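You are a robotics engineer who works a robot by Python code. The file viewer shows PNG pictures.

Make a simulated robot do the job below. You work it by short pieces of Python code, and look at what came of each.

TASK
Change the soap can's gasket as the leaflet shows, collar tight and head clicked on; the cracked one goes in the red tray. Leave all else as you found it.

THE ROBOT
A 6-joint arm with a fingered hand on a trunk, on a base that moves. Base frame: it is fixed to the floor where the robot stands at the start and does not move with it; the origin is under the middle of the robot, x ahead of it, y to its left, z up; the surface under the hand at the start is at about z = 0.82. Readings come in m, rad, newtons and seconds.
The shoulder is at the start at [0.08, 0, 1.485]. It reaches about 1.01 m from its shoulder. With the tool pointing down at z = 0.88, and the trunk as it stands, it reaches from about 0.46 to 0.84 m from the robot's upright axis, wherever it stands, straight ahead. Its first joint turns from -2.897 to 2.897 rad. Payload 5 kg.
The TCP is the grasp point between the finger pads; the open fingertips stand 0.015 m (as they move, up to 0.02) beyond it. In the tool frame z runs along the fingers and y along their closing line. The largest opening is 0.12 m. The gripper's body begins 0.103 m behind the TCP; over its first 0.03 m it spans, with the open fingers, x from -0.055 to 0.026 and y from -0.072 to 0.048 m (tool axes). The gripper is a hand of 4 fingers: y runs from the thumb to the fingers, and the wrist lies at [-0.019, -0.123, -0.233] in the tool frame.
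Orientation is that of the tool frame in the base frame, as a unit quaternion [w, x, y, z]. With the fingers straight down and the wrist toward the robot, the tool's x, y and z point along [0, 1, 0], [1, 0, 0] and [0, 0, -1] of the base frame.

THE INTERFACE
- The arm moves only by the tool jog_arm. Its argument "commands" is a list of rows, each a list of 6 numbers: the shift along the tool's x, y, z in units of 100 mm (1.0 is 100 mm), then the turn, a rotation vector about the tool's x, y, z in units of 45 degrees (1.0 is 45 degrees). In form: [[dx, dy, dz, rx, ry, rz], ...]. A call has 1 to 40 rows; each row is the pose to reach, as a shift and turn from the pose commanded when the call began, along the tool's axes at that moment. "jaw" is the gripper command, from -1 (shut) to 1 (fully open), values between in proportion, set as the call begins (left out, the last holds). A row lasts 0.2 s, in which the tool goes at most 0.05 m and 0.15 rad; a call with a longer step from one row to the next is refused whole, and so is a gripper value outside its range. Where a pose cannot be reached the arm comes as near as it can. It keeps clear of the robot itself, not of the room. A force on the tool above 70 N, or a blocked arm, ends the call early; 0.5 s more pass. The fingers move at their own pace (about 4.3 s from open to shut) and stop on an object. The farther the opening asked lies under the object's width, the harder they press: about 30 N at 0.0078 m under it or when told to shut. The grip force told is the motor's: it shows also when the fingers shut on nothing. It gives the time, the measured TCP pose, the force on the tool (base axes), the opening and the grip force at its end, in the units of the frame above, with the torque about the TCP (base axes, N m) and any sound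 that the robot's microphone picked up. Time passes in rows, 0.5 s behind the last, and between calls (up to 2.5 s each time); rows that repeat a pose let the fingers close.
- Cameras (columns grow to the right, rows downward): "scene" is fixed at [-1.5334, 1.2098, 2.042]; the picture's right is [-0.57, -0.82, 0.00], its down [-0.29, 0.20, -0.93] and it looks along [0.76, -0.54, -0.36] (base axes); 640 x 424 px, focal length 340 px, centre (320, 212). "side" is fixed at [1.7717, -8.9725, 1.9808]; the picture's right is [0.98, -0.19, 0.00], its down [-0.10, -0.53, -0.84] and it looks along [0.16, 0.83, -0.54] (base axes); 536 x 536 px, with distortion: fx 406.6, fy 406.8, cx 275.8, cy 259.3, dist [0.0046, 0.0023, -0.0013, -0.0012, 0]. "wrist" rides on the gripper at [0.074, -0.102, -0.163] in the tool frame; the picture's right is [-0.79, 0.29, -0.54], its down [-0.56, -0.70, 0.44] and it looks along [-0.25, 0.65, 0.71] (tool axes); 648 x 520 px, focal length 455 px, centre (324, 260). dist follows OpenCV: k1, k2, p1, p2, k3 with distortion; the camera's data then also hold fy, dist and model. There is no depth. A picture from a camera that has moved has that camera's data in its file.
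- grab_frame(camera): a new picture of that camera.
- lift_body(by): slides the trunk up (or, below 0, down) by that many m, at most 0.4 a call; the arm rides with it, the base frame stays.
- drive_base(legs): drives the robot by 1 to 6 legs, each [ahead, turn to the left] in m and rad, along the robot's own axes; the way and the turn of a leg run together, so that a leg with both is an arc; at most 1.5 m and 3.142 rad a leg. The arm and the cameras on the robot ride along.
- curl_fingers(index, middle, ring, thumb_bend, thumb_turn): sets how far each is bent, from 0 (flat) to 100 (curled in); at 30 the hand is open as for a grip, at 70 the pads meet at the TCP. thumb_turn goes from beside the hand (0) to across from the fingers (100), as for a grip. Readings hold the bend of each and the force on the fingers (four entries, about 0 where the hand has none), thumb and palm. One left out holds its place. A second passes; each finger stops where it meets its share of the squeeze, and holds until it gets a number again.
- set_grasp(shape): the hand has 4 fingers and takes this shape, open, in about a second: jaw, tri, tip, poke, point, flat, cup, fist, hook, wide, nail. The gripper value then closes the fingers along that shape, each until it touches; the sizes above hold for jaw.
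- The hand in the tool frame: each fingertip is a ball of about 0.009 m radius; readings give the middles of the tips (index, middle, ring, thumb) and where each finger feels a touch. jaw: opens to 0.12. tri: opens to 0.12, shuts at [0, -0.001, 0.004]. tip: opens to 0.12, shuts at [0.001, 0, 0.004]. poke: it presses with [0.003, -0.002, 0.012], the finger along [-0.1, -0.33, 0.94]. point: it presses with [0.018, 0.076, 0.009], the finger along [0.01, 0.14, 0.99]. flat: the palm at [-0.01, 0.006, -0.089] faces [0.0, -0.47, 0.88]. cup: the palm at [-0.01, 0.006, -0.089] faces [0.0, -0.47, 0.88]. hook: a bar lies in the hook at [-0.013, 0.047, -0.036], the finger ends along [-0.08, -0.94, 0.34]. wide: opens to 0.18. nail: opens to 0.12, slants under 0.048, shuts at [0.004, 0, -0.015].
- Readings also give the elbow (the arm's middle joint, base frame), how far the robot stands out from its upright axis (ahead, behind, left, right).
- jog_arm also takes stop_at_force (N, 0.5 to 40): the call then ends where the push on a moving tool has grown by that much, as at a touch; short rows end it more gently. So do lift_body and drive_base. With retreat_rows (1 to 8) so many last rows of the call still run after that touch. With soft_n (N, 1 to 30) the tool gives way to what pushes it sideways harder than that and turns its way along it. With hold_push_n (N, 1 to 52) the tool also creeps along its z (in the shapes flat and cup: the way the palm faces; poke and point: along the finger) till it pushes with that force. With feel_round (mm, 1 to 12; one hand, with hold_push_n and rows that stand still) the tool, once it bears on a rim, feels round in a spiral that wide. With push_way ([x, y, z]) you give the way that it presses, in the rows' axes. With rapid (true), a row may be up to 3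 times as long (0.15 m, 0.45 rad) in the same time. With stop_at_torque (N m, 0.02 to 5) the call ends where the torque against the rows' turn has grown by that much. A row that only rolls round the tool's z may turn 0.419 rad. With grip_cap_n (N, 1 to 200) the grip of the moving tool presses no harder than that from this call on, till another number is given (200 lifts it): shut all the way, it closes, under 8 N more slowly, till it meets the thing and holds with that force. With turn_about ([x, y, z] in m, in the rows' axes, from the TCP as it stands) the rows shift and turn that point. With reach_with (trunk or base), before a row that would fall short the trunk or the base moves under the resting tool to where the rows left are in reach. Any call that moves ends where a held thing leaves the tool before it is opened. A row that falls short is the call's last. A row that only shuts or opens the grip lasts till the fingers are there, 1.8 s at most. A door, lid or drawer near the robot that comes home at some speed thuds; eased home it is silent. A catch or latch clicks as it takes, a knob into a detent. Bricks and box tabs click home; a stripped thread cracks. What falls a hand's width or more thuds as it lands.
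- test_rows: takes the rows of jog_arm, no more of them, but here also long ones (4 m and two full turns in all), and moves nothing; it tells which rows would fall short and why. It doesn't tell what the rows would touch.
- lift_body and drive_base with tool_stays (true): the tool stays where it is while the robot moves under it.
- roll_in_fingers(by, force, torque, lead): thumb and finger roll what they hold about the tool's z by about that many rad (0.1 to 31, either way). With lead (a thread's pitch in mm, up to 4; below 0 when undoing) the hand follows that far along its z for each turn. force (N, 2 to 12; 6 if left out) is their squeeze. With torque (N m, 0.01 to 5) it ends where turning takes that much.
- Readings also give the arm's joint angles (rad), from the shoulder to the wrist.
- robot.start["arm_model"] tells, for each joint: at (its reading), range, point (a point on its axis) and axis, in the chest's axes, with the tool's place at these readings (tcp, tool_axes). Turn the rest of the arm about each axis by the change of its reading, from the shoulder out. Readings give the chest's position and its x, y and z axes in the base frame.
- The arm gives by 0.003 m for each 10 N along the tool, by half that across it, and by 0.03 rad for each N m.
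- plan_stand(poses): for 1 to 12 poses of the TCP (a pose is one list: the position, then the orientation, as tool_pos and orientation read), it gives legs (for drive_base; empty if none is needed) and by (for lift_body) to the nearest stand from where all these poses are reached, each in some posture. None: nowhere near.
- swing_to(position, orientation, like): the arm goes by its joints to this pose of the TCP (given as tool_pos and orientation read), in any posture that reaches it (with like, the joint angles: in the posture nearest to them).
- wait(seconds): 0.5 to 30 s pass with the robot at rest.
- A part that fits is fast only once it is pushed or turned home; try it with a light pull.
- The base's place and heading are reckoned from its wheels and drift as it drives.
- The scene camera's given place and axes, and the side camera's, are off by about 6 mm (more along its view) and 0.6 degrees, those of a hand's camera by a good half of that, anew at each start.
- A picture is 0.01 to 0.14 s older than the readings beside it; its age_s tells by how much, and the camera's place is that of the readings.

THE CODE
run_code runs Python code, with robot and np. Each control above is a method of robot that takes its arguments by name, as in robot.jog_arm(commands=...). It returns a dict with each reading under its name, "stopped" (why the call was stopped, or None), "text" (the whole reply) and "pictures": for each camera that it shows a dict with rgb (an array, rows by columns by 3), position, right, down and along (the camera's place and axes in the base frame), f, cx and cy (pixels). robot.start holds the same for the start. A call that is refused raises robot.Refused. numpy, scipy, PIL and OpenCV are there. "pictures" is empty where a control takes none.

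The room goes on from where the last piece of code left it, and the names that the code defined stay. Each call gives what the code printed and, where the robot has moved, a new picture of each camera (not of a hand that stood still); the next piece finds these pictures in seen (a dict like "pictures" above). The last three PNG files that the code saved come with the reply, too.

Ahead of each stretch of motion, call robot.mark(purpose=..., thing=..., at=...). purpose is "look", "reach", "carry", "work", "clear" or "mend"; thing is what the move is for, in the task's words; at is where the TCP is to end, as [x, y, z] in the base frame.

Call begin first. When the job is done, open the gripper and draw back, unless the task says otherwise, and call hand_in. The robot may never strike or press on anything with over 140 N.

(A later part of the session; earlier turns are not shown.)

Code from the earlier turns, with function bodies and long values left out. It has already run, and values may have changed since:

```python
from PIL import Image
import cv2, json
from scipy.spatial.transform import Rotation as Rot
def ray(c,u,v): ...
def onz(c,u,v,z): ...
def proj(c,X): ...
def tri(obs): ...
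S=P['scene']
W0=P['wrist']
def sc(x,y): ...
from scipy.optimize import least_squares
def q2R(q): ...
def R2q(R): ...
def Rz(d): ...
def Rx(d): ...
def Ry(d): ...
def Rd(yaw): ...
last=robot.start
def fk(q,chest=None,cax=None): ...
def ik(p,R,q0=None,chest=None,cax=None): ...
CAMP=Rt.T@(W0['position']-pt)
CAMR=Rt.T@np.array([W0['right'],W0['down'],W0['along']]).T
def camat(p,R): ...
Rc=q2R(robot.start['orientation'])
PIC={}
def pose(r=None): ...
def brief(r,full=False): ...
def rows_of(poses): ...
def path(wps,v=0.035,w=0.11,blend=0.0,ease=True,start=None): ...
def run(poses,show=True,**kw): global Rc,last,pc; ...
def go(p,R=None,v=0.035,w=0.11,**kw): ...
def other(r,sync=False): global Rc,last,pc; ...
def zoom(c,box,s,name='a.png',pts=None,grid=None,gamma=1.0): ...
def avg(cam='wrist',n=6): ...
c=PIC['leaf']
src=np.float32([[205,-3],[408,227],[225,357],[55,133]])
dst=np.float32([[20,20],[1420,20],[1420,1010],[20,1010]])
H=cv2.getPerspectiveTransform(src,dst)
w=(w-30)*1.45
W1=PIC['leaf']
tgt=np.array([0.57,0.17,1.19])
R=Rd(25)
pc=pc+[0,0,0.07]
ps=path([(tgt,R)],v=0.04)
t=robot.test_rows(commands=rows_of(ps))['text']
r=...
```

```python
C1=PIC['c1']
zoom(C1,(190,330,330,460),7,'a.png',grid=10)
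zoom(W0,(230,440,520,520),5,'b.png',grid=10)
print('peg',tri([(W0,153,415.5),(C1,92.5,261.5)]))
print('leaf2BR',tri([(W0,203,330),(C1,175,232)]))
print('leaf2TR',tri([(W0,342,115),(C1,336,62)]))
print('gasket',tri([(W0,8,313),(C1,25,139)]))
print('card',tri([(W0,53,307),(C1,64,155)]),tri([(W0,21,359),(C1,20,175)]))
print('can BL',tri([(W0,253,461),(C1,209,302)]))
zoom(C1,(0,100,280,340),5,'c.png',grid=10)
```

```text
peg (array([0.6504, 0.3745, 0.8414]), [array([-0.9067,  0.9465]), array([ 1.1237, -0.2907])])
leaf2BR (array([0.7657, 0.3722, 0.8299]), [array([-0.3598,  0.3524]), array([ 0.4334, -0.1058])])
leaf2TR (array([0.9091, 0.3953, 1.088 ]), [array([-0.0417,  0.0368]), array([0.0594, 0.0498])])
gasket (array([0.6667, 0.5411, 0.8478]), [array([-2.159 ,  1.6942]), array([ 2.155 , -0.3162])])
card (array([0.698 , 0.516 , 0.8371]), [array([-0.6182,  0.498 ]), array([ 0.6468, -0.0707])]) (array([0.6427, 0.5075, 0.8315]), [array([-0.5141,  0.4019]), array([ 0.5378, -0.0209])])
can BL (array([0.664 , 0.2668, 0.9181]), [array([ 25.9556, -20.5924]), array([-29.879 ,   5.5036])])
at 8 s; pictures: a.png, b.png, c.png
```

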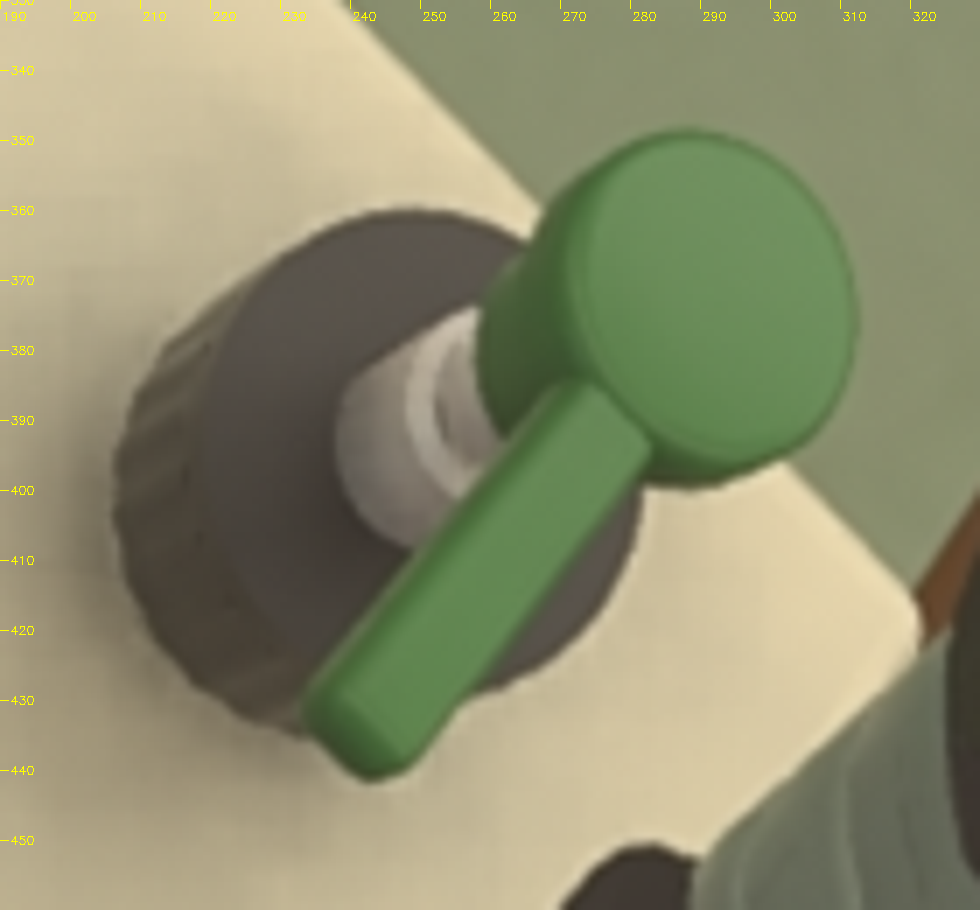

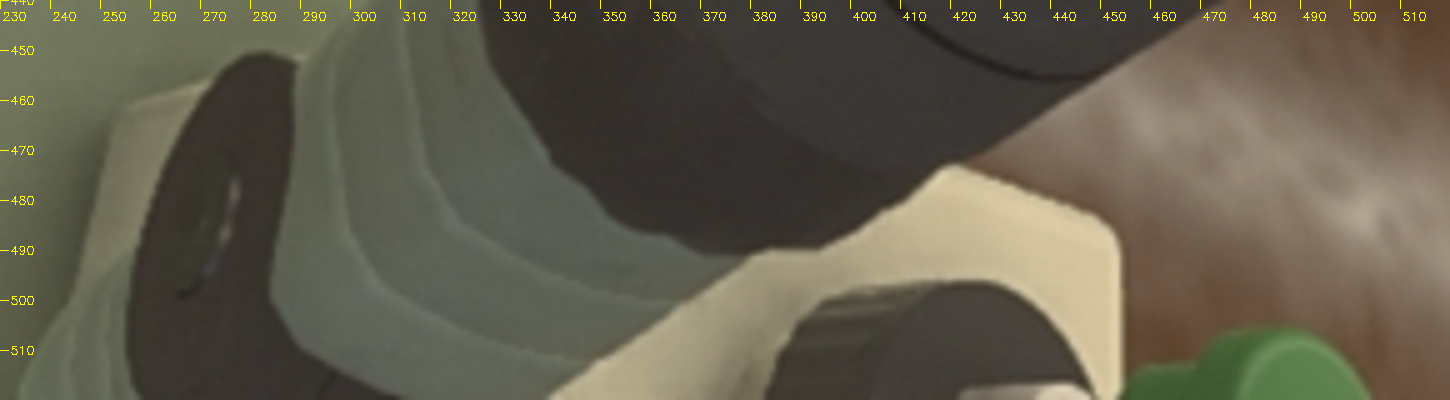

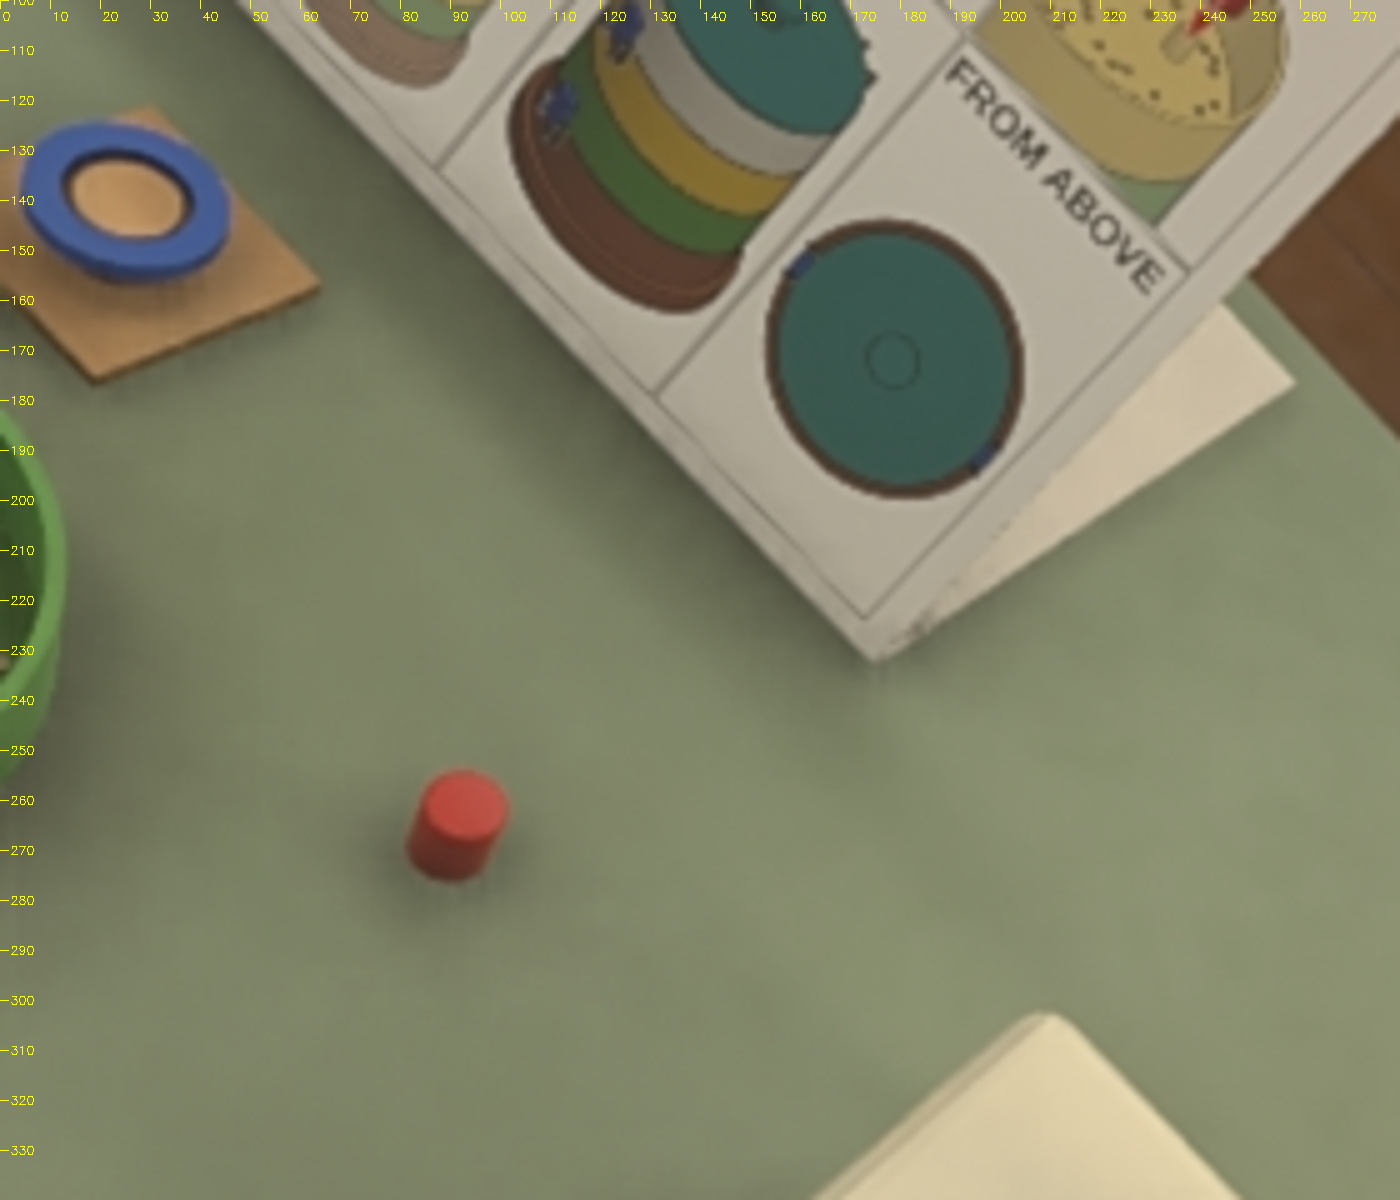

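```python
def circ(cen,r,n=60):
    a=np.linspace(0,2*np.pi,n,endpoint=False);return np.array(cen)+r*np.c_[np.cos(a),np.sin(a),0*a]
def fitcirc(obs,x0,z=None,r=None):
    def f(x):
        zz=x[2] if z is None else z;rr=x[3] if r is None else r
        return np.array([np.linalg.norm(onz(c,u,v,zz)[:2]-x[:2])-rr for c,pts in obs for u,v in pts])*1000
    s=least_squares(f,x0);x=s.x.copy()
    if z is not None:x[2]=z
    if r is not None:x[3]=r
    return x,round(float(np.sqrt(np.mean(s.fun**2))),3)
def Z(box,s,pts): return [(box[0]+x/s,box[1]+y/s) for x,y in pts]
h1=Z((190,330),7,[(700,131),(780,160),(838,230),(857,310),(835,395),(780,445),(720,460),(600,385),(572,290),(590,200),(640,148)])
h0=Z((230,440),5,[(1237,395),(1250,358),(1290,335),(1335,350),(1365,392)])
print('head',fitcirc([(C1,h1),(W0,h0)],[0.62,0.17,1.09,0.014]))
c1=Z((190,330),7,[(400,208),(470,217),(520,243),(642,510),(610,600),(560,660),(490,695),(330,222),(255,290),(205,440),(240,600)])
c0=Z((230,440),5,[(875,385),(895,320),(960,281),(1030,305),(1080,368)])
print('collar',fitcirc([(C1,c1),(W0,c0)],[0.62,0.17,1.04,0.02]))
print('BR',tri([(W0,452,486),(C1,321.5,419)]))
for z in (0.98,0.99): print([onz(C1,*p,z) for p in [(209,302),(321.5,419),(110,388)]])
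print(onz(C1,79,427,0.825),onz(W0,254,461,0.825))
```

```text
head (array([0.6191, 0.1619, 1.0884, 0.0159]), 0.227)
collar (array([0.6185, 0.1619, 1.0248, 0.0269]), 0.402)
BR (array([0.6879, 0.0959, 0.976 ]), [array([-0.3373,  0.4309]), array([ 0.5055, -0.2688])])
[array([0.6602, 0.2471, 0.98  ]), array([0.6847, 0.0971, 0.98  ]), array([0.551 , 0.2295, 0.98  ])]
[array([0.6545, 0.2457, 0.99  ]), array([0.6784, 0.0998, 0.99  ]), array([0.5483, 0.2286, 0.99  ])]
[0.5508 0.2279 0.825 ] [0.6643 0.2476 0.825 ]
at 8 s; pictures: none, as the robot has not moved
```

```python
tgt=np.array([0.619,0.162,1.125]);R=Rd(85)
robot.mark(purpose='reach',thing="the soap can's head",at=tgt.tolist())
ps=path([(tgt,R)])
t=robot.test_rows(commands=rows_of(ps))['text'];print(t)
if t.startswith('every'):
    r=other(robot.set_grasp(shape='tri'));print(r['fingertips'],r['bend'])
    r=run(ps,jaw=0.0);print(r['fingertips'],r['bend']);PIC['c2']=avg()
    r=robot.grab_frame(camera='wrist');print(r['text'])
```

```text
every row is in reach
fingertips at the last pose, as now bent (base frame): [[0.617, 0.231, 1.12], [0.639, 0.23, 1.119], [0.661, 0.228, 1.124], [0.613, 0.093, 1.122]]
t 9.0 stopped None pos [0.5721 0.1706 1.1904] dp [2.1 0.6 0.4] dR [-0.16 -0.04  0.07]
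  F [0.5, 0.8, 0.9] M [0.01, -0.02, 0.02] open 0.1185 grip 0.1 ff [0.0, 0.0, 0.0, 0.0, 0.0, 0.0] q [-0.257, 0.316, 0.0, 2.166, 0.11, -1.845, -0.115]
[[0.0104, 0.0684, 0.0036], [-0.0105, 0.0687, 0.0049], [-0.0329, -0.008, -0.0635], [0.0001, -0.0703, 0.0017]] [31.0, 30.0, 94.0, 30.0, 97.0]
t 11.9 stopped None pos [0.6194 0.1624 1.1231] dp [ 0.4  0.4 -1.9] dR [ 0.01  0.23 -0.04]
  F [0.5, -0.2, 0.9] M [-0.02, 0.04, 0.01] open 0.0587 grip 0.1 ff [0.0, 0.0, 0.0, 0.0, 0.1, 0.1] q [-0.07, 0.522, 0.0, 1.571, 0.679, -1.897, -1.124]
  > joints allow a turn about the tool's z of: [2.443, -0.175]
[[0.0107, 0.0383, 0.0053], [-0.0107, 0.0382, 0.0049], [-0.0331, -0.0082, -0.0651], [0.0003, -0.0397, 0.0029]] [50.0, 50.0, 95.0, 50.0, 100.0]
taken
at 12 s; pictures: scene, wrist, side
```

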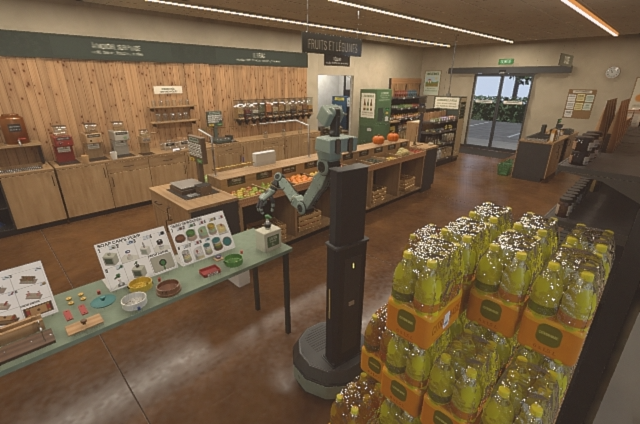

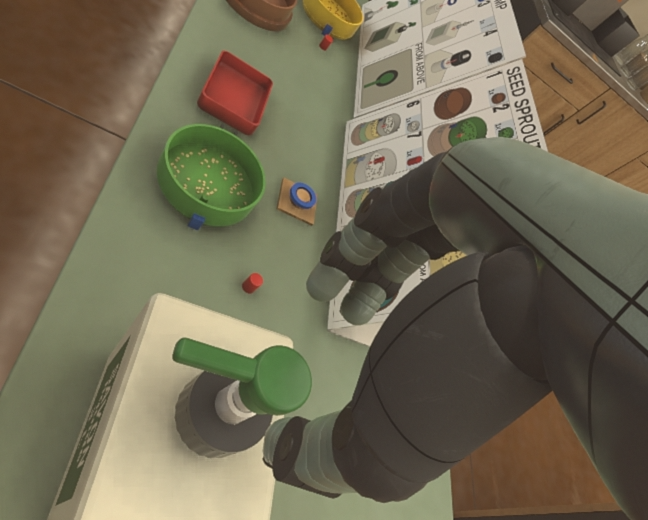

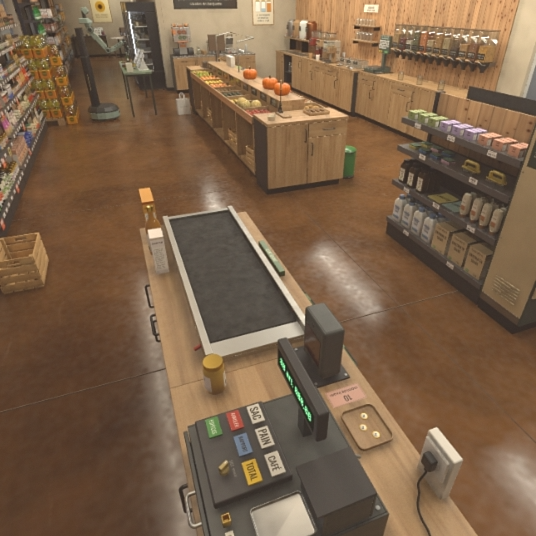

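```python
C2=PIC['c2']
p,R=pose();tips=np.array(last['fingertips'])@R.T+p
zoom(C2,(160,250,400,480),4.5,'a.png',grid=10,pts=np.r_[proj(C2,circ([0.6191,0.1619,1.0884],0.0159)),proj(C2,circ([0.6185,0.1619,1.0248],0.0269)),proj(C2,tips)])
zoom(C2,(180,20,360,310),4,'b.png',grid=10)
print(proj(C2,tips))
def handmask(c):
    m=np.ones((520,648),np.uint8)*255
    cv2.fillPoly(m,[np.array([(648,180),(500,125),(440,135),(360,190),(295,270),(300,310),(345,340),(330,395),(255,420),(225,520),(648,520)])],0);return m
sift=cv2.AffineFeature_create(cv2.SIFT_create(contrastThreshold=0.02),maxTilt=3)
def feats(c):
    if 'kp' not in c:
        g=cv2.cvtColor(np.asarray(c['rgb']).astype(np.uint8),cv2.COLOR_RGB2GRAY)
        k,d=sift.detectAndCompute(g,handmask(c));c['kp']=np.array([x.pt for x in k])+0.25;c['ds']=d
    return c['kp'],c['ds']
def matches(a,b):
    ka,da=feats(a);kb,db=feats(b);out=[]
    for m,n in cv2.BFMatcher().knnMatch(da,db,k=2):
        if m.distance<0.85*n.distance and m.distance<200:
            X,res=tri([(a,*ka[m.queryIdx]),(b,*kb[m.trainIdx])])
            if np.abs(res).max()<6 and (X-a['position'])@a['along']>0.1: out.append(np.r_[ka[m.queryIdx],kb[m.trainIdx]])
    return np.array(out).reshape(-1,4)
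V=[W0,W1,C1,C2];MM={}
for i in range(4):
    for j in range(i+1,4):
        MM[i,j]=matches(V[i],V[j]);print(i,j,len(MM[i,j]))
```

```text
[[320.522  283.0052]
 [353.889  305.6968]
 [488.9072 367.6   ]
 [286.2067 440.9898]]
0 1 4
0 2 1455
0 3 22
1 2 45
1 3 514
2 3 215
at 12 s; pictures: a.png, b.png
```

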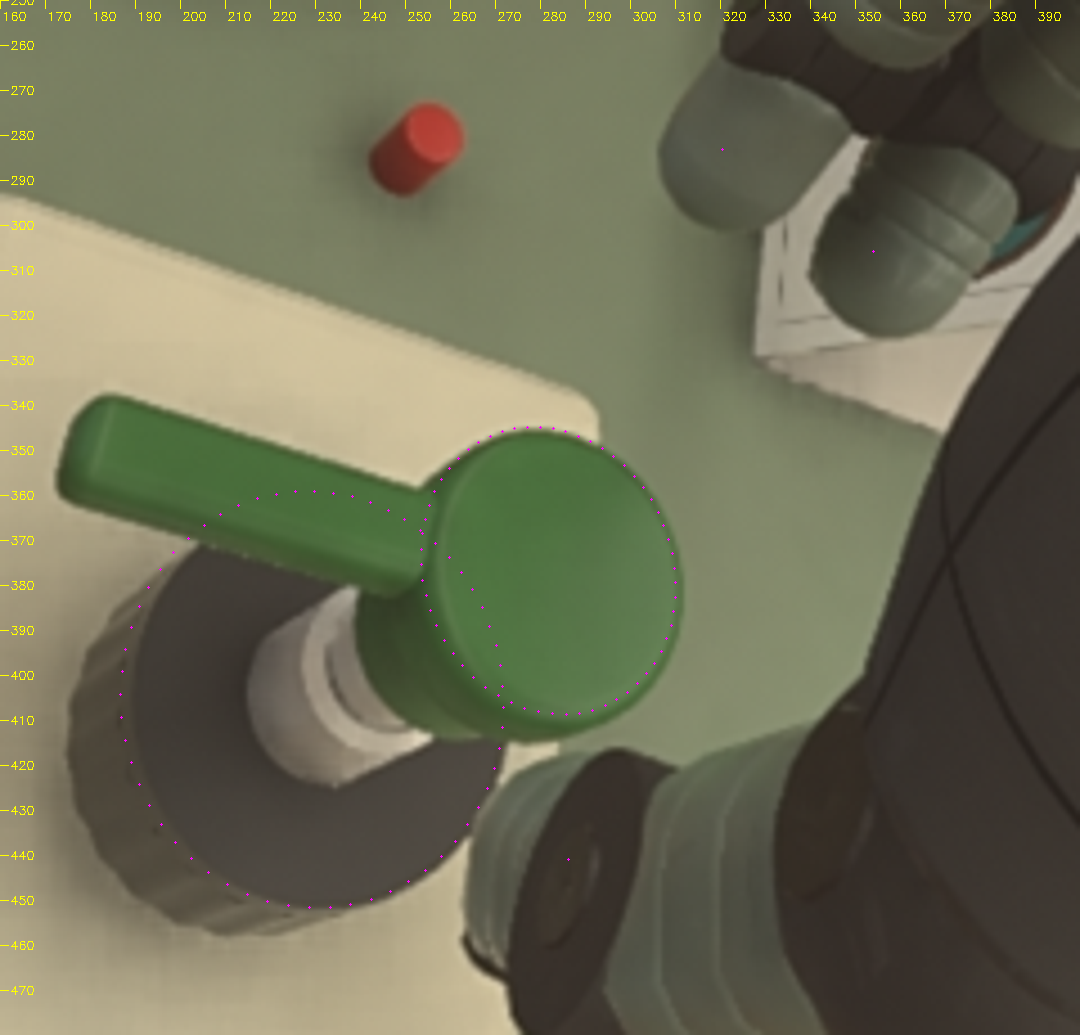

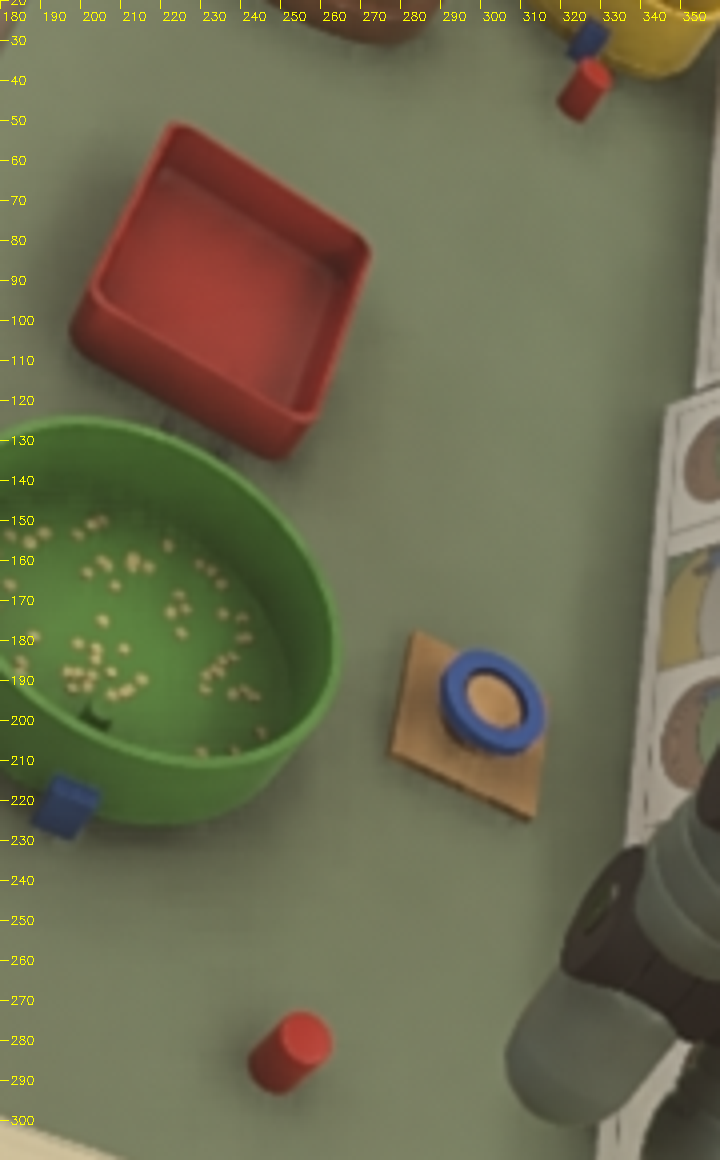

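```python
def corr(c,x):
    M=np.array([c['right'],c['down'],c['along']]).T
    M2=M@Rot.from_rotvec(x[3:6]).as_matrix()
    d=dict(c);d.update(position=np.array(c['position'])+M@x[:3],right=M2[:,0],down=M2[:,1],along=M2[:,2]);return d
def rays(c,uv):
    d=np.array(c['along'])+np.outer((uv[:,0]-c['cx'])/c['f'],c['right'])+np.outer((uv[:,1]-c['cy'])/c['f'],c['down']);return d/np.linalg.norm(d,axis=1)[:,None]
def epi(a,b,m):
    da,db=rays(a,m[:,:2]),rays(b,m[:,2:]);t=b['position']-a['position'];t=t/np.linalg.norm(t)
    e=np.einsum('ij,ij->i',np.cross(t,da),db)
    return 455*e/np.sqrt((np.cross(t,da)**2).sum(1)+(np.cross(t,db)**2).sum(1))
h2=Z((160,250),4.5,[(535,429),(600,447),(655,500),(682,585),(665,665),(620,708),(570,718),(480,675),(440,600),(445,500),(480,450)])
c2=Z((160,250),4.5,[(195,548),(150,610),(132,700),(160,810),(230,885),(320,908),(410,885),(470,825),(503,745)])
tipobs=[(C2,tips[0],(322.7,284.7)),(C2,tips[1],(357,308))]
pts3=[[(W0,153.5,416),(C1,93,261),(C2,256.4,279.6)],[(W0,203,330),(C1,175,232),(C2,327.6,329)],[(W0,53,307),(C1,64,157),(C2,313.5,224)],[(W0,21,358.5),(C1,19.5,176),(C2,277.3,207.8)]]
PAIRS=[(V[i],V[j],m) for (i,j),m in MM.items() if len(m)>20]
def resid(x):
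    out=[x[:3]/0.0035,x[3:6]/np.radians(0.35)]
    for a,b,m in PAIRS:
        e=epi(corr(a,x),corr(b,x),m);e=np.sign(e)*np.sqrt(np.log1p((e/0.7)**2));out.append(e*np.sqrt(min(len(m),60)/len(m)))
    for c,X,uv in tipobs: out.append((proj(corr(c,x),X)-uv)/1.5)
    for o in pts3: out.append(np.ravel(tri([(corr(c,x),u,v) for c,u,v in o])[1])/0.7)
    for c,pts in [(C1,h1),(W0,h0),(C2,h2)]:
        out.append(np.array([np.linalg.norm(onz(corr(c,x),u,v,x[8])[:2]-x[6:8])-x[9] for u,v in pts])/0.0005)
    return np.concatenate(out)
s=least_squares(resid,np.r_[np.zeros(6),0.619,0.162,1.088,0.016],x_scale=1e-3)
print(s.x[:3]*1000,np.degrees(s.x[3:6]),s.x[6:],s.cost,np.sqrt(np.diag(np.linalg.inv(s.jac.T@s.jac)))*1000)
XC=s.x[:6].copy()
def K(c): return corr(c,XC)
for a,b,m in PAIRS: print(np.median(np.abs(epi(a,b,m))),np.median(np.abs(epi(K(a),K(b),m))))
for c,X,uv in tipobs: print(proj(K(c),X)-uv)
for o in pts3: print(tri([(K(c),u,v) for c,u,v in o]))
print('collar',fitcirc([(K(C1),c1),(K(W0),c0),(K(C2),c2)],[0.62,0.17,1.04,0.02]))
AX=s.x[6:8].copy()
def fitaxis(obs,z0,r0,ax=None,r=None):
    ax=AX if ax is None else ax
    f=lambda x:np.array([np.linalg.norm(onz(c,u,v,x[0])[:2]-ax)-(x[1] if r is None else r) for c,pts in obs for u,v in pts])*1000
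    s=least_squares(f,[z0,r0]);return s.x,round(float(np.sqrt(np.mean(s.fun**2))),3)
z2=lambda pts:(K(C2),Z((160,250),4.5,pts));z1=lambda pts:(K(C1),Z((190,330),7,pts))
print('socket bottom',fitaxis([z2([(357,600),(360,650),(385,700),(425,732),(460,739)]),z1([(478,320),(478,380),(500,432)])],1.06,0.013))
print('body top',fitaxis([z2([(315,610),(302,655),(320,715),(355,745),(395,755)]),z1([(425,335),(405,400),(420,465),(455,497)])],1.045,0.01))
print('body bottom',fitaxis([z2([(265,635),(247,690),(260,745),(295,778),(335,786)]),z1([(352,378),(335,440),(355,510),(405,547)])],1.025,0.01))
print('collar bottom',fitaxis([z2([(80,665),(67,750),(85,835),(140,905),(230,936)]),z1([(130,405),(113,500),(130,600),(190,685),(290,735)])],1.0,0.027))
```

```text
[-1.6975 -2.3012  3.0065] [-0.4183  0.1165  0.2663] [0.6192 0.1633 1.0869 0.0157] 213.89333768754568 [0.4997 0.6423 0.8003 1.6223 0.8238 0.7601 0.2739 0.2471 0.7836 0.1021]
0.6468344235082963 0.4314998889747418
1.7924960143731377 2.247130775134516
7.93728165767758 7.041420386619209
0.4781537167655425 0.5879129806621607
0.7479880768941515 0.5344359750964457
[ 0.4004 -0.0728]
[-0.0965 -0.6851]
(array([0.6511, 0.3744, 0.841 ]), [array([-0.326,  0.389]), array([ 0.2731, -0.0235]), array([0.1506, 0.0585])])
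(array([0.7673, 0.3715, 0.8256]), [array([-0.2836,  0.223 ]), array([0.072 , 0.3248]), array([ 0.4274, -0.0687])])
(array([0.703 , 0.5173, 0.8267]), [array([-0.5964,  0.2778]), array([0.8272, 0.083 ]), array([-0.1557, -0.1476])])
(array([0.6458, 0.5089, 0.8246]), [array([-0.7326,  0.6681]), array([0.4512, 0.1175]), array([0.3193, 0.0566])])
collar (array([0.6187, 0.1631, 1.023 , 0.0266]), 0.388)
socket bottom (array([1.0609, 0.013 ]), 0.094)
body top (array([1.0403, 0.0112]), 0.305)
body bottom (array([1.023 , 0.0118]), 0.171)
collar bottom (array([0.9949, 0.0266]), 0.242)
at 12 s; pictures: none, as the robot has not moved
```

```python
AX=np.array([0.619,0.1632])
def J(mm): return float(mm/60.-1)
def hold(n=1,**kw): return run([(pc,Rc)]*n,**kw)
tgt=np.r_[AX+[-0.0004,-0.0008],1.075]
robot.mark(purpose='reach',thing="the soap can's head",at=tgt.tolist())
r=go(tgt,v=0.015,jaw=J(46))
r=hold(1,jaw=-1,grip_cap_n=20);print(r['fingertips'],r['bend'])
PIC['hg']=avg();zoom(PIC['hg'],(180,250,420,480),4,'a.png',grid=10)
```

```text
t 13.1 stopped None pos [0.6189 0.1632 1.0743] dp [ 0.3  0.8 -0.7] dR [-0.1   0.23 -0.04]
  F [-0.2, -0.1, -0.6] M [0.02, 0.0, 0.0] open 0.046 grip 0.1 ff [0.0, 0.0, 0.0, 0.0, 0.0, 0.1] q [-0.07, 0.475, 0.0, 1.496, 0.656, -1.799, -1.203]
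  > joints allow a turn about the tool's z of: [2.618, -0.524]
t 15.2 stopped None pos [0.619  0.1632 1.0741] dp [ 0.4  0.8 -0.9] dR [ 0.    0.11 -0.16]
  F [-0.5, 0.1, 0.3] M [0.06, -0.01, 0.01] open 0.019 grip 14.3 ff [5.4, 6.7, 0.0, 0.0, 11.6, 0.0] q [-0.07, 0.475, 0.0, 1.496, 0.656, -1.798, -1.203]
  > mean force: [0.08, 0.06, 0.06]
  > touch: [[0.0078, 0.0119, 0.0005], [-0.0069, 0.0113, 0.0048], -, [0.0007, -0.0149, -0.0054]]
  > joints allow a turn about the tool's z of: [2.618, -0.524]
[[0.0115, 0.0149, 0.0031], [-0.012, 0.016, 0.005], [-0.0331, -0.0076, -0.0708], [-0.0013, -0.0198, 0.0026]] [66.0, 65.0, 98.0, 63.0, 100.0]
at 15 s; pictures: scene, wrist, side, a.png
```

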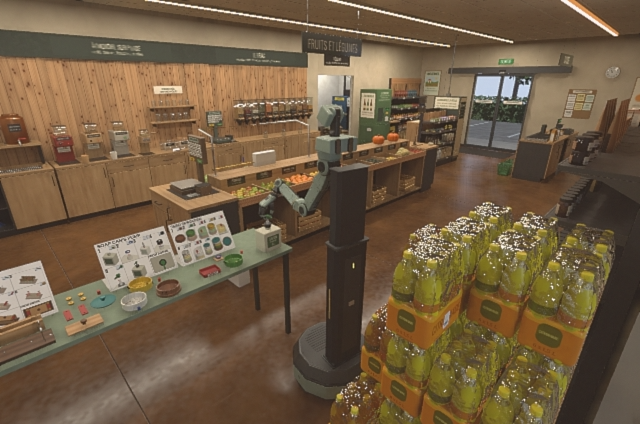

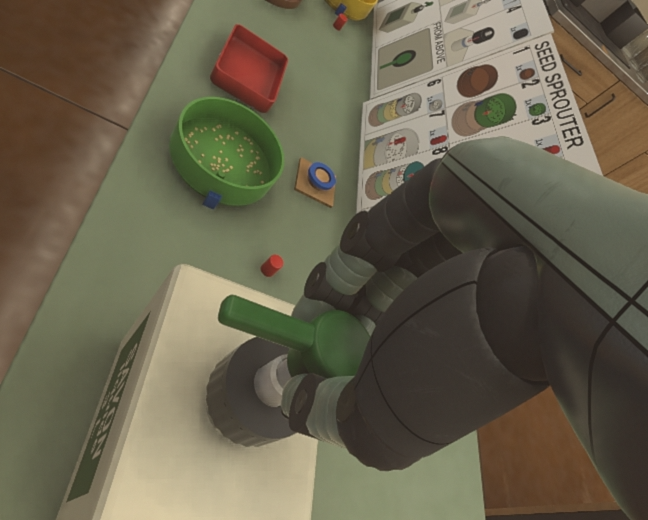

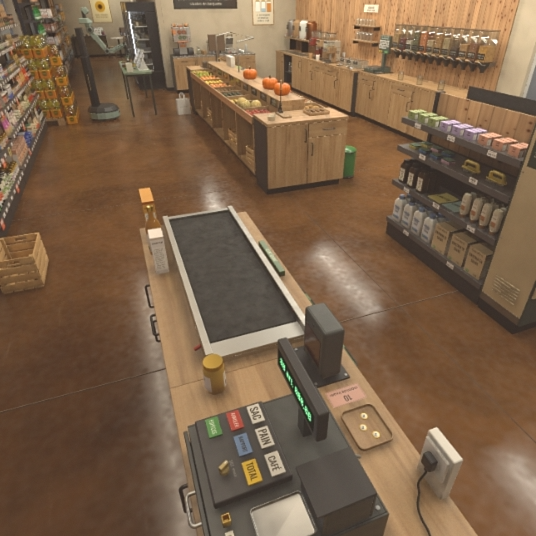

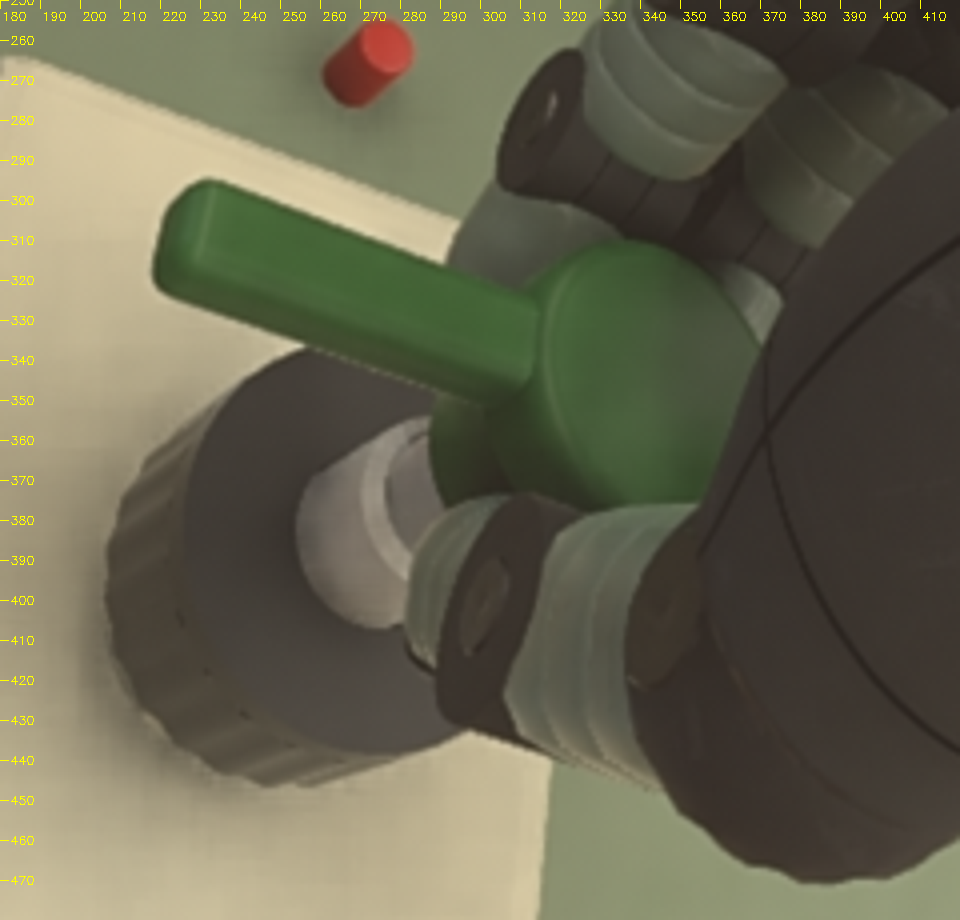

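```python
HG=dict(cmd=(pc.copy(),Rc.copy()),meas=pose())
tgt=pc+[0,0,0.04]
robot.mark(purpose='work',thing="the soap can's head",at=tgt.tolist())
r=go(tgt,v=0.004,stop_at_force=20);print(r['fingertips'],r['bend'])
PIC['hu']=avg();zoom(PIC['hu'],(160,250,400,480),4,'a.png',grid=10)
```

```text
t 18.0 stopped None pos [0.6182 0.1638 1.1129] dp [-0.4  1.4 -2.1] dR [ 0.    0.11 -0.16]
  F [-0.5, -0.1, -0.3] M [-0.01, 0.04, 0.0] open 0.0172 grip 19.7 ff [9.6, 9.7, 0.1, 0.1, 18.4, 0.0] q [-0.072, 0.51, 0.0, 1.559, 0.672, -1.874, -1.138]
  > touch: [[0.0063, 0.0128, -0.0005], [-0.0063, 0.011, 0.0044], -, [-0.0013, -0.0142, -0.002]]
  > joints allow a turn about the tool's z of: [2.443, -0.349]
  > heard: pop
[[0.0115, 0.0149, 0.0031], [-0.012, 0.0164, 0.0047], [-0.0334, -0.0041, -0.078], [-0.0002, -0.0186, 0.0031]] [66.0, 66.0, 100.0, 63.0, 100.0]
at 18 s; pictures: scene, wrist, side, a.png
```

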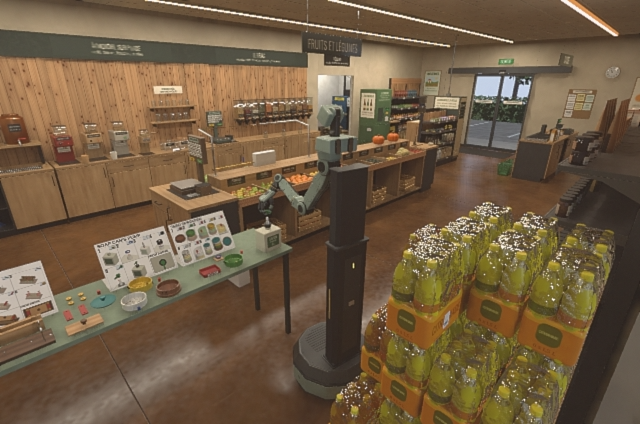

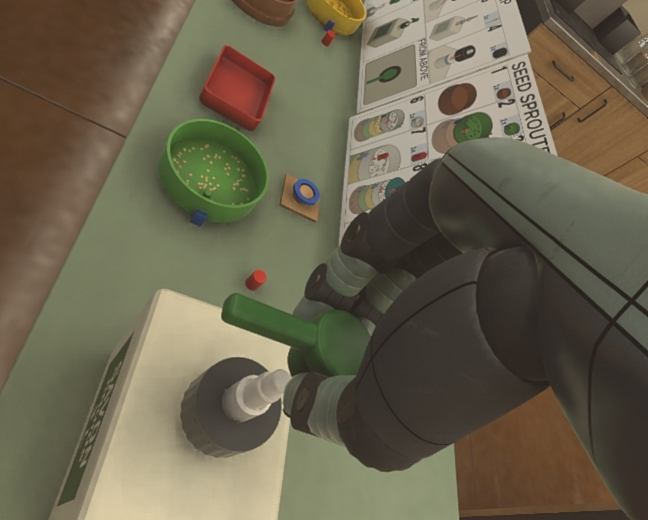

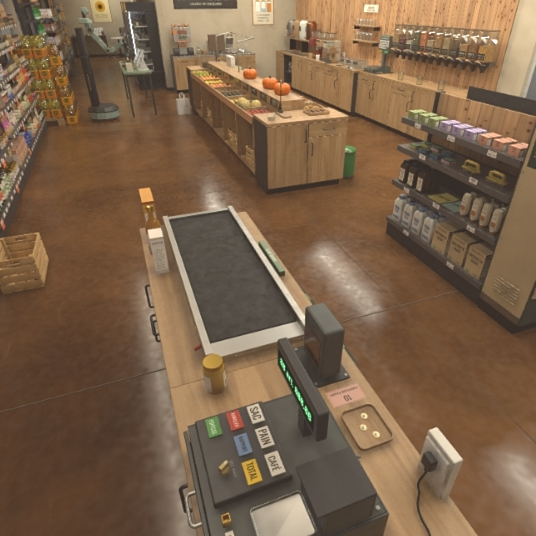

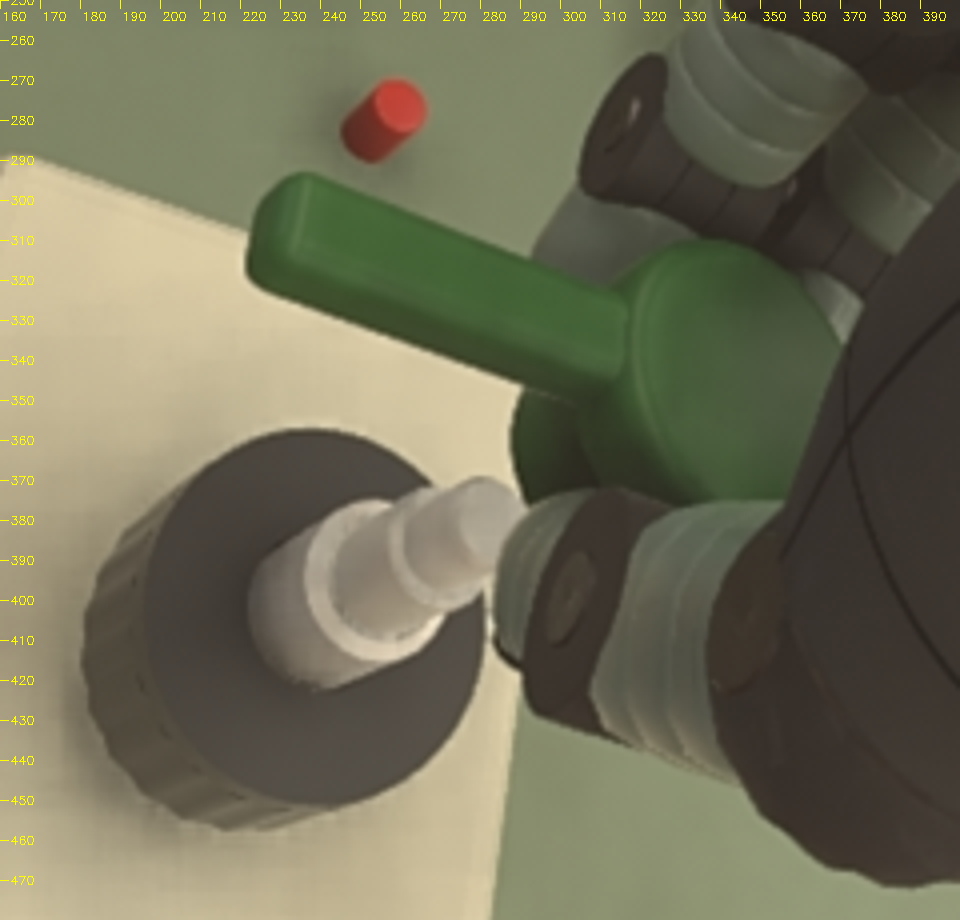

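```python
ZT=0.823
k2=K(C2);k1=K(C1);k0=K(W0);kh=K(PIC['hu']);kg=K(PIC['hg'])
print('front edge',onz(k2,3,385,ZT),onz(k2,128,138,ZT),onz(k2,196,2,ZT))
print('back edge',onz(k2,451,470,ZT),onz(k1,309,217,ZT),onz(k1,388,305,ZT),onz(k0,275,223,ZT))
print('right edge',onz(k1,322,414,ZT),onz(k1,357,366,ZT))
print('bowl',fitcirc([(k2,[(200,124),(240,138),(264,180),(255,202),(225,212),(185,194),(164,155)]),(k1,[(0,182),(13,215),(8,238)]),(k0,[(0,389),(40,402),(67,450),(60,495)])],[0.54,0.49,0.86,0.07]))
print('tray corner',tri([(k2,223,50.5),(K(W1),157,476)]))
print('tray',[onz(k2,u,v,0.85) for u,v in [(223,50.5),(273,82),(258,126),(202,93)]])
zh=lambda pts:(kh,Z((160,250),4,pts))
print('stem top',fitaxis([zh([(480,477),(462,495),(460,530),(475,560),(505,484),(523,505)])],1.073,0.006))
print('stem mid top',fitaxis([zh([(420,489),(395,510),(388,545),(403,590),(440,610),(470,600)])],1.06,0.008))
print('body top',fitaxis([zh([(370,500),(325,520),(304,575),(325,635),(380,664),(425,645)])],1.04,0.011))
# rough collision model
def boxpts(lo,hi,s=0.01):
    g=np.stack(np.meshgrid(*[np.linspace(a,b,max(2,int(np.ceil((b-a)/s))+1)) for a,b in zip(lo,hi)],indexing='ij'),-1).reshape(-1,3);return g
def sdbox(X,c,h,R): 
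    q=np.abs((X-c)@R)-h;return np.linalg.norm(np.maximum(q,0),axis=1)+np.minimum(q.max(1),0)
def sdcyl(X,c,r,z0,z1):
    q=np.c_[np.linalg.norm(X[:,:2]-c,axis=1)-r,np.abs(X[:,2]-(z0+z1)/2)-(z1-z0)/2];return np.linalg.norm(np.maximum(q,0),axis=1)+np.minimum(q.max(1),0)
RT=Rz(9.2)
OBS=dict(can=lambda X:sdbox(X,np.r_[AX,0.9],np.array([0.058,0.078,0.077]),RT),
 neck=lambda X:sdcyl(X,AX,0.022,0.97,1.018),
 bowl=lambda X:sdcyl(X,np.array([0.535,0.485]),0.075,ZT,0.87),
 peg=lambda X:sdcyl(X,np.array([0.651,0.3744]),0.008,ZT,0.842),
 table=lambda X:sdbox(X,np.array([0.51,0.02,0.80])+RT@[0.26,1,0],np.array([0.26,1,0.023]),RT),
 leaf=lambda X:sdbox(X,np.array([0.838,0.383,0.956])+RT@[0,0.44,0],np.array([0.004,0.44,0.15]),RT@Ry(28.5)))
def handpts(op=0.05):
    h=op/2+0.009
    S=[(boxpts([-0.06,-0.062,-0.155],[0.029,0.055,-0.06]),0.0),(boxpts([-0.047,0.0,-0.06],[0.025,h+0.03,-0.025]),0.0),(boxpts([-0.014,-h-0.022,-0.06],[0.014,-h,-0.025]),0.0),
       (np.array([[0.011,h,0.005],[-0.011,h,0.005],[0,-h,0.003],[0.011,h+0.008,-0.015],[-0.012,h+0.008,-0.015],[0,-h-0.006,-0.015]]),0.009),
       (np.array([CAMP-0.01*CAMR[:,2]]),0.03),(np.linspace([-0.019,-0.05,-0.14],[-0.019,-0.123,-0.233],6),0.045)]
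    return np.vstack([a for a,b in S]),np.concatenate([np.full(len(a),b) for a,b in S])
def check(poses,op=0.05,chest=None,extra=None,q0=None,verbose=True):
    HP,HR=handpts(op);q=np.array(last['joint angles']) if q0 is None else q0;best={};emax=0;Q=[]
    for i,(p,R) in enumerate(poses):
        q,e=ik(p,R,q,chest);emax=max(emax,e);Q.append(q);pts=fk(q,chest)[2]
        parts=dict(hand=(HP@R.T+p,HR),arm=(np.r_[np.linspace(pts[1],pts[3],12),np.linspace(pts[3],pts[5],12)],0.06))
        if extra is not None: parts['held']=(extra[0]@R.T+p,extra[1])
        for n,(X,rr) in parts.items():
            for o,f in OBS.items():
                d=(f(X)-rr).min()
                if d<best.get((n,o),(0.05,))[0]: best[n,o]=(round(float(d),3),i)
    Q=np.array(Q)
    if verbose: print('n',len(poses),'ik err',round(emax,4),'qmin',Q.min(0).round(2),'qmax',Q.max(0).round(2),'maxstep',np.abs(np.diff(Q,axis=0)).max().round(2) if len(Q)>1 else 0);print('  ',best)
    return Q[-1]
HEADP=np.array([0.503,0.30])
ps=path([([0.53,0.29,1.10],Rd(55)),(np.r_[HEADP,1.0],Rd(45)),(np.r_[HEADP,0.85],Rd(45))],blend=1.5)
check(ps,0.03);print(robot.test_rows(commands=rows_of(ps+[(np.r_[HEADP,0.83],Rd(45))]))['text'])
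```

```text
front edge [0.4871 0.1711 0.823 ] [0.441  0.4777 0.823 ] [0.3901 0.8091 0.823 ]
back edge [0.994  0.2715 0.823 ] [0.9924 0.303  0.823 ] [1.0186 0.1051 0.823 ] [0.9803 0.3559 0.823 ]
right edge [0.7871 0.0603 0.823 ] [0.8848 0.0711 0.823 ]
bowl (array([0.5468, 0.4762, 0.8651, 0.0647]), 1.098)
tray corner (array([0.501 , 0.7049, 0.873 ]), [array([24.0502,  0.2998]), array([-28.8991,  36.9036])])
tray [array([0.4709, 0.7031, 0.85  ]), array([0.5565, 0.7124, 0.85  ]), array([0.568, 0.602, 0.85 ]), array([0.4821, 0.5936, 0.85  ])]
stem top (array([1.075, 0.005]), 0.443)
stem mid top (array([1.0613, 0.0078]), 0.407)
body top (array([1.0424, 0.011 ]), 0.322)
n 14 ik err 0.0 qmin [-0.52  0.05  0.    1.41  0.17 -1.85 -1.08] qmax [-0.09  0.48  0.    1.92  0.66 -0.87 -0.29] maxstep 0.14
   {('hand', 'can'): (0.022, 13), ('hand', 'table'): (0.013, 13)}
every row is in reach
fingertips at the last pose, as now bent (base frame): [[0.506, 0.319, 0.825], [0.523, 0.303, 0.824], [0.523, 0.274, 0.907], [0.489, 0.287, 0.826]]
at 18 s; pictures: scene, wrist, side
```

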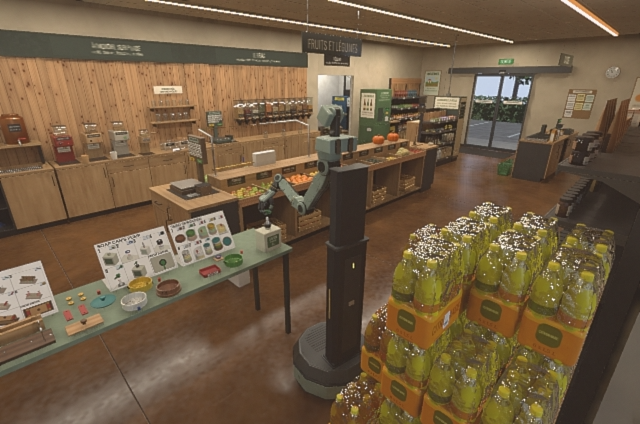

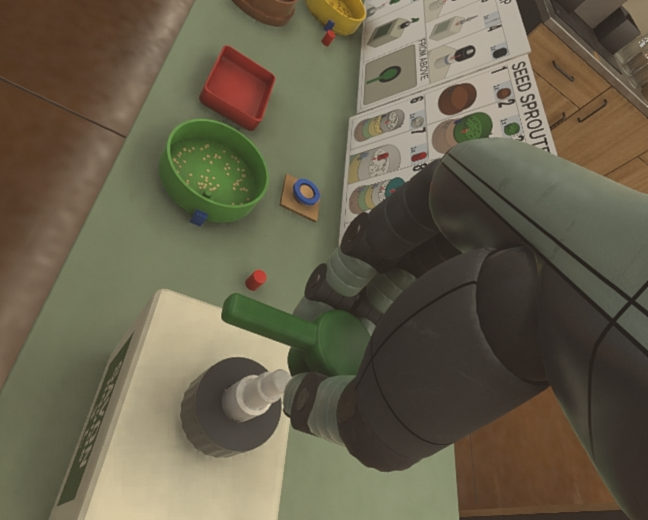

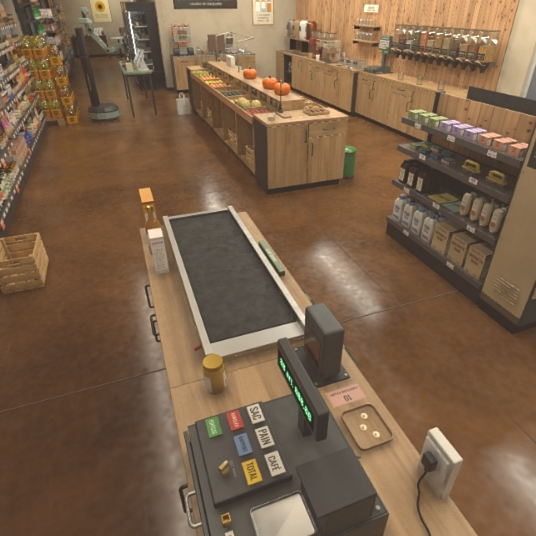

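```python
HEADP=np.array([0.508,0.305])
robot.mark(purpose='carry',thing="the soap can's head",at=[0.508,0.305,0.836])
ps=path([([0.53,0.29,1.10],Rd(55)),(np.r_[HEADP,1.0],Rd(45)),(np.r_[HEADP,0.846],Rd(45))],blend=1.5)
r=run(ps)
if not r['stopped']:
    r=go(np.r_[HEADP,0.829],v=0.0015,stop_at_force=2.5)
PIC['hd']=avg();zoom(PIC['hd'],(180,250,420,480),4,'a.png',grid=10)
```

```text
t 21.3 stopped None pos [0.5094 0.3056 0.8459] dp [ 1.4  0.6 -0.1] dR [ 0.    0.   -0.03]
  F [0.0, -0.5, 0.3] M [-0.02, -0.02, -0.02] open 0.0176 grip 19.8 ff [9.7, 12.6, 0.1, 0.1, 18.9, 0.0] q [-0.522, 0.093, 0.0, 1.374, 0.209, -0.85, -0.351]
  > touch: [[0.0072, 0.011, 0.0007], [-0.0069, 0.0109, 0.0036], -, [-0.0006, -0.0142, -0.0021]]
  > joints allow a turn about the tool's z of: [2.094, -1.571]
t 23.8 stopped stopped in row 10: the force on the tool changed by as much as was asked; the commanded pose now lies on the row's line, as far along as the tool got pos [0.5087 0.3055 0.8338] dp [0. 0. 0.] dR [0. 0. 0.]
  F [-0.3, 0.3, 0.3] M [0.02, 0.01, -0.01] open 0.018 grip 20.0 ff [8.2, 11.0, 0.0, 0.1, 18.4, 0.0] q [-0.524, 0.098, 0.0, 1.333, 0.215, -0.815, -0.358]
  > touch: [[0.0079, 0.0117, -0.0006], [-0.0063, 0.0112, 0.0033], -, [0.0002, -0.0141, -0.0021]]
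  > joints allow a turn about the tool's z of: [2.094, -1.396]
  > stopped in row 10: the force on the tool changed by as much as was asked; the commanded pose now lies on the row's line, as far along as the tool got
at 24 s; pictures: scene, wrist, side, a.png
```

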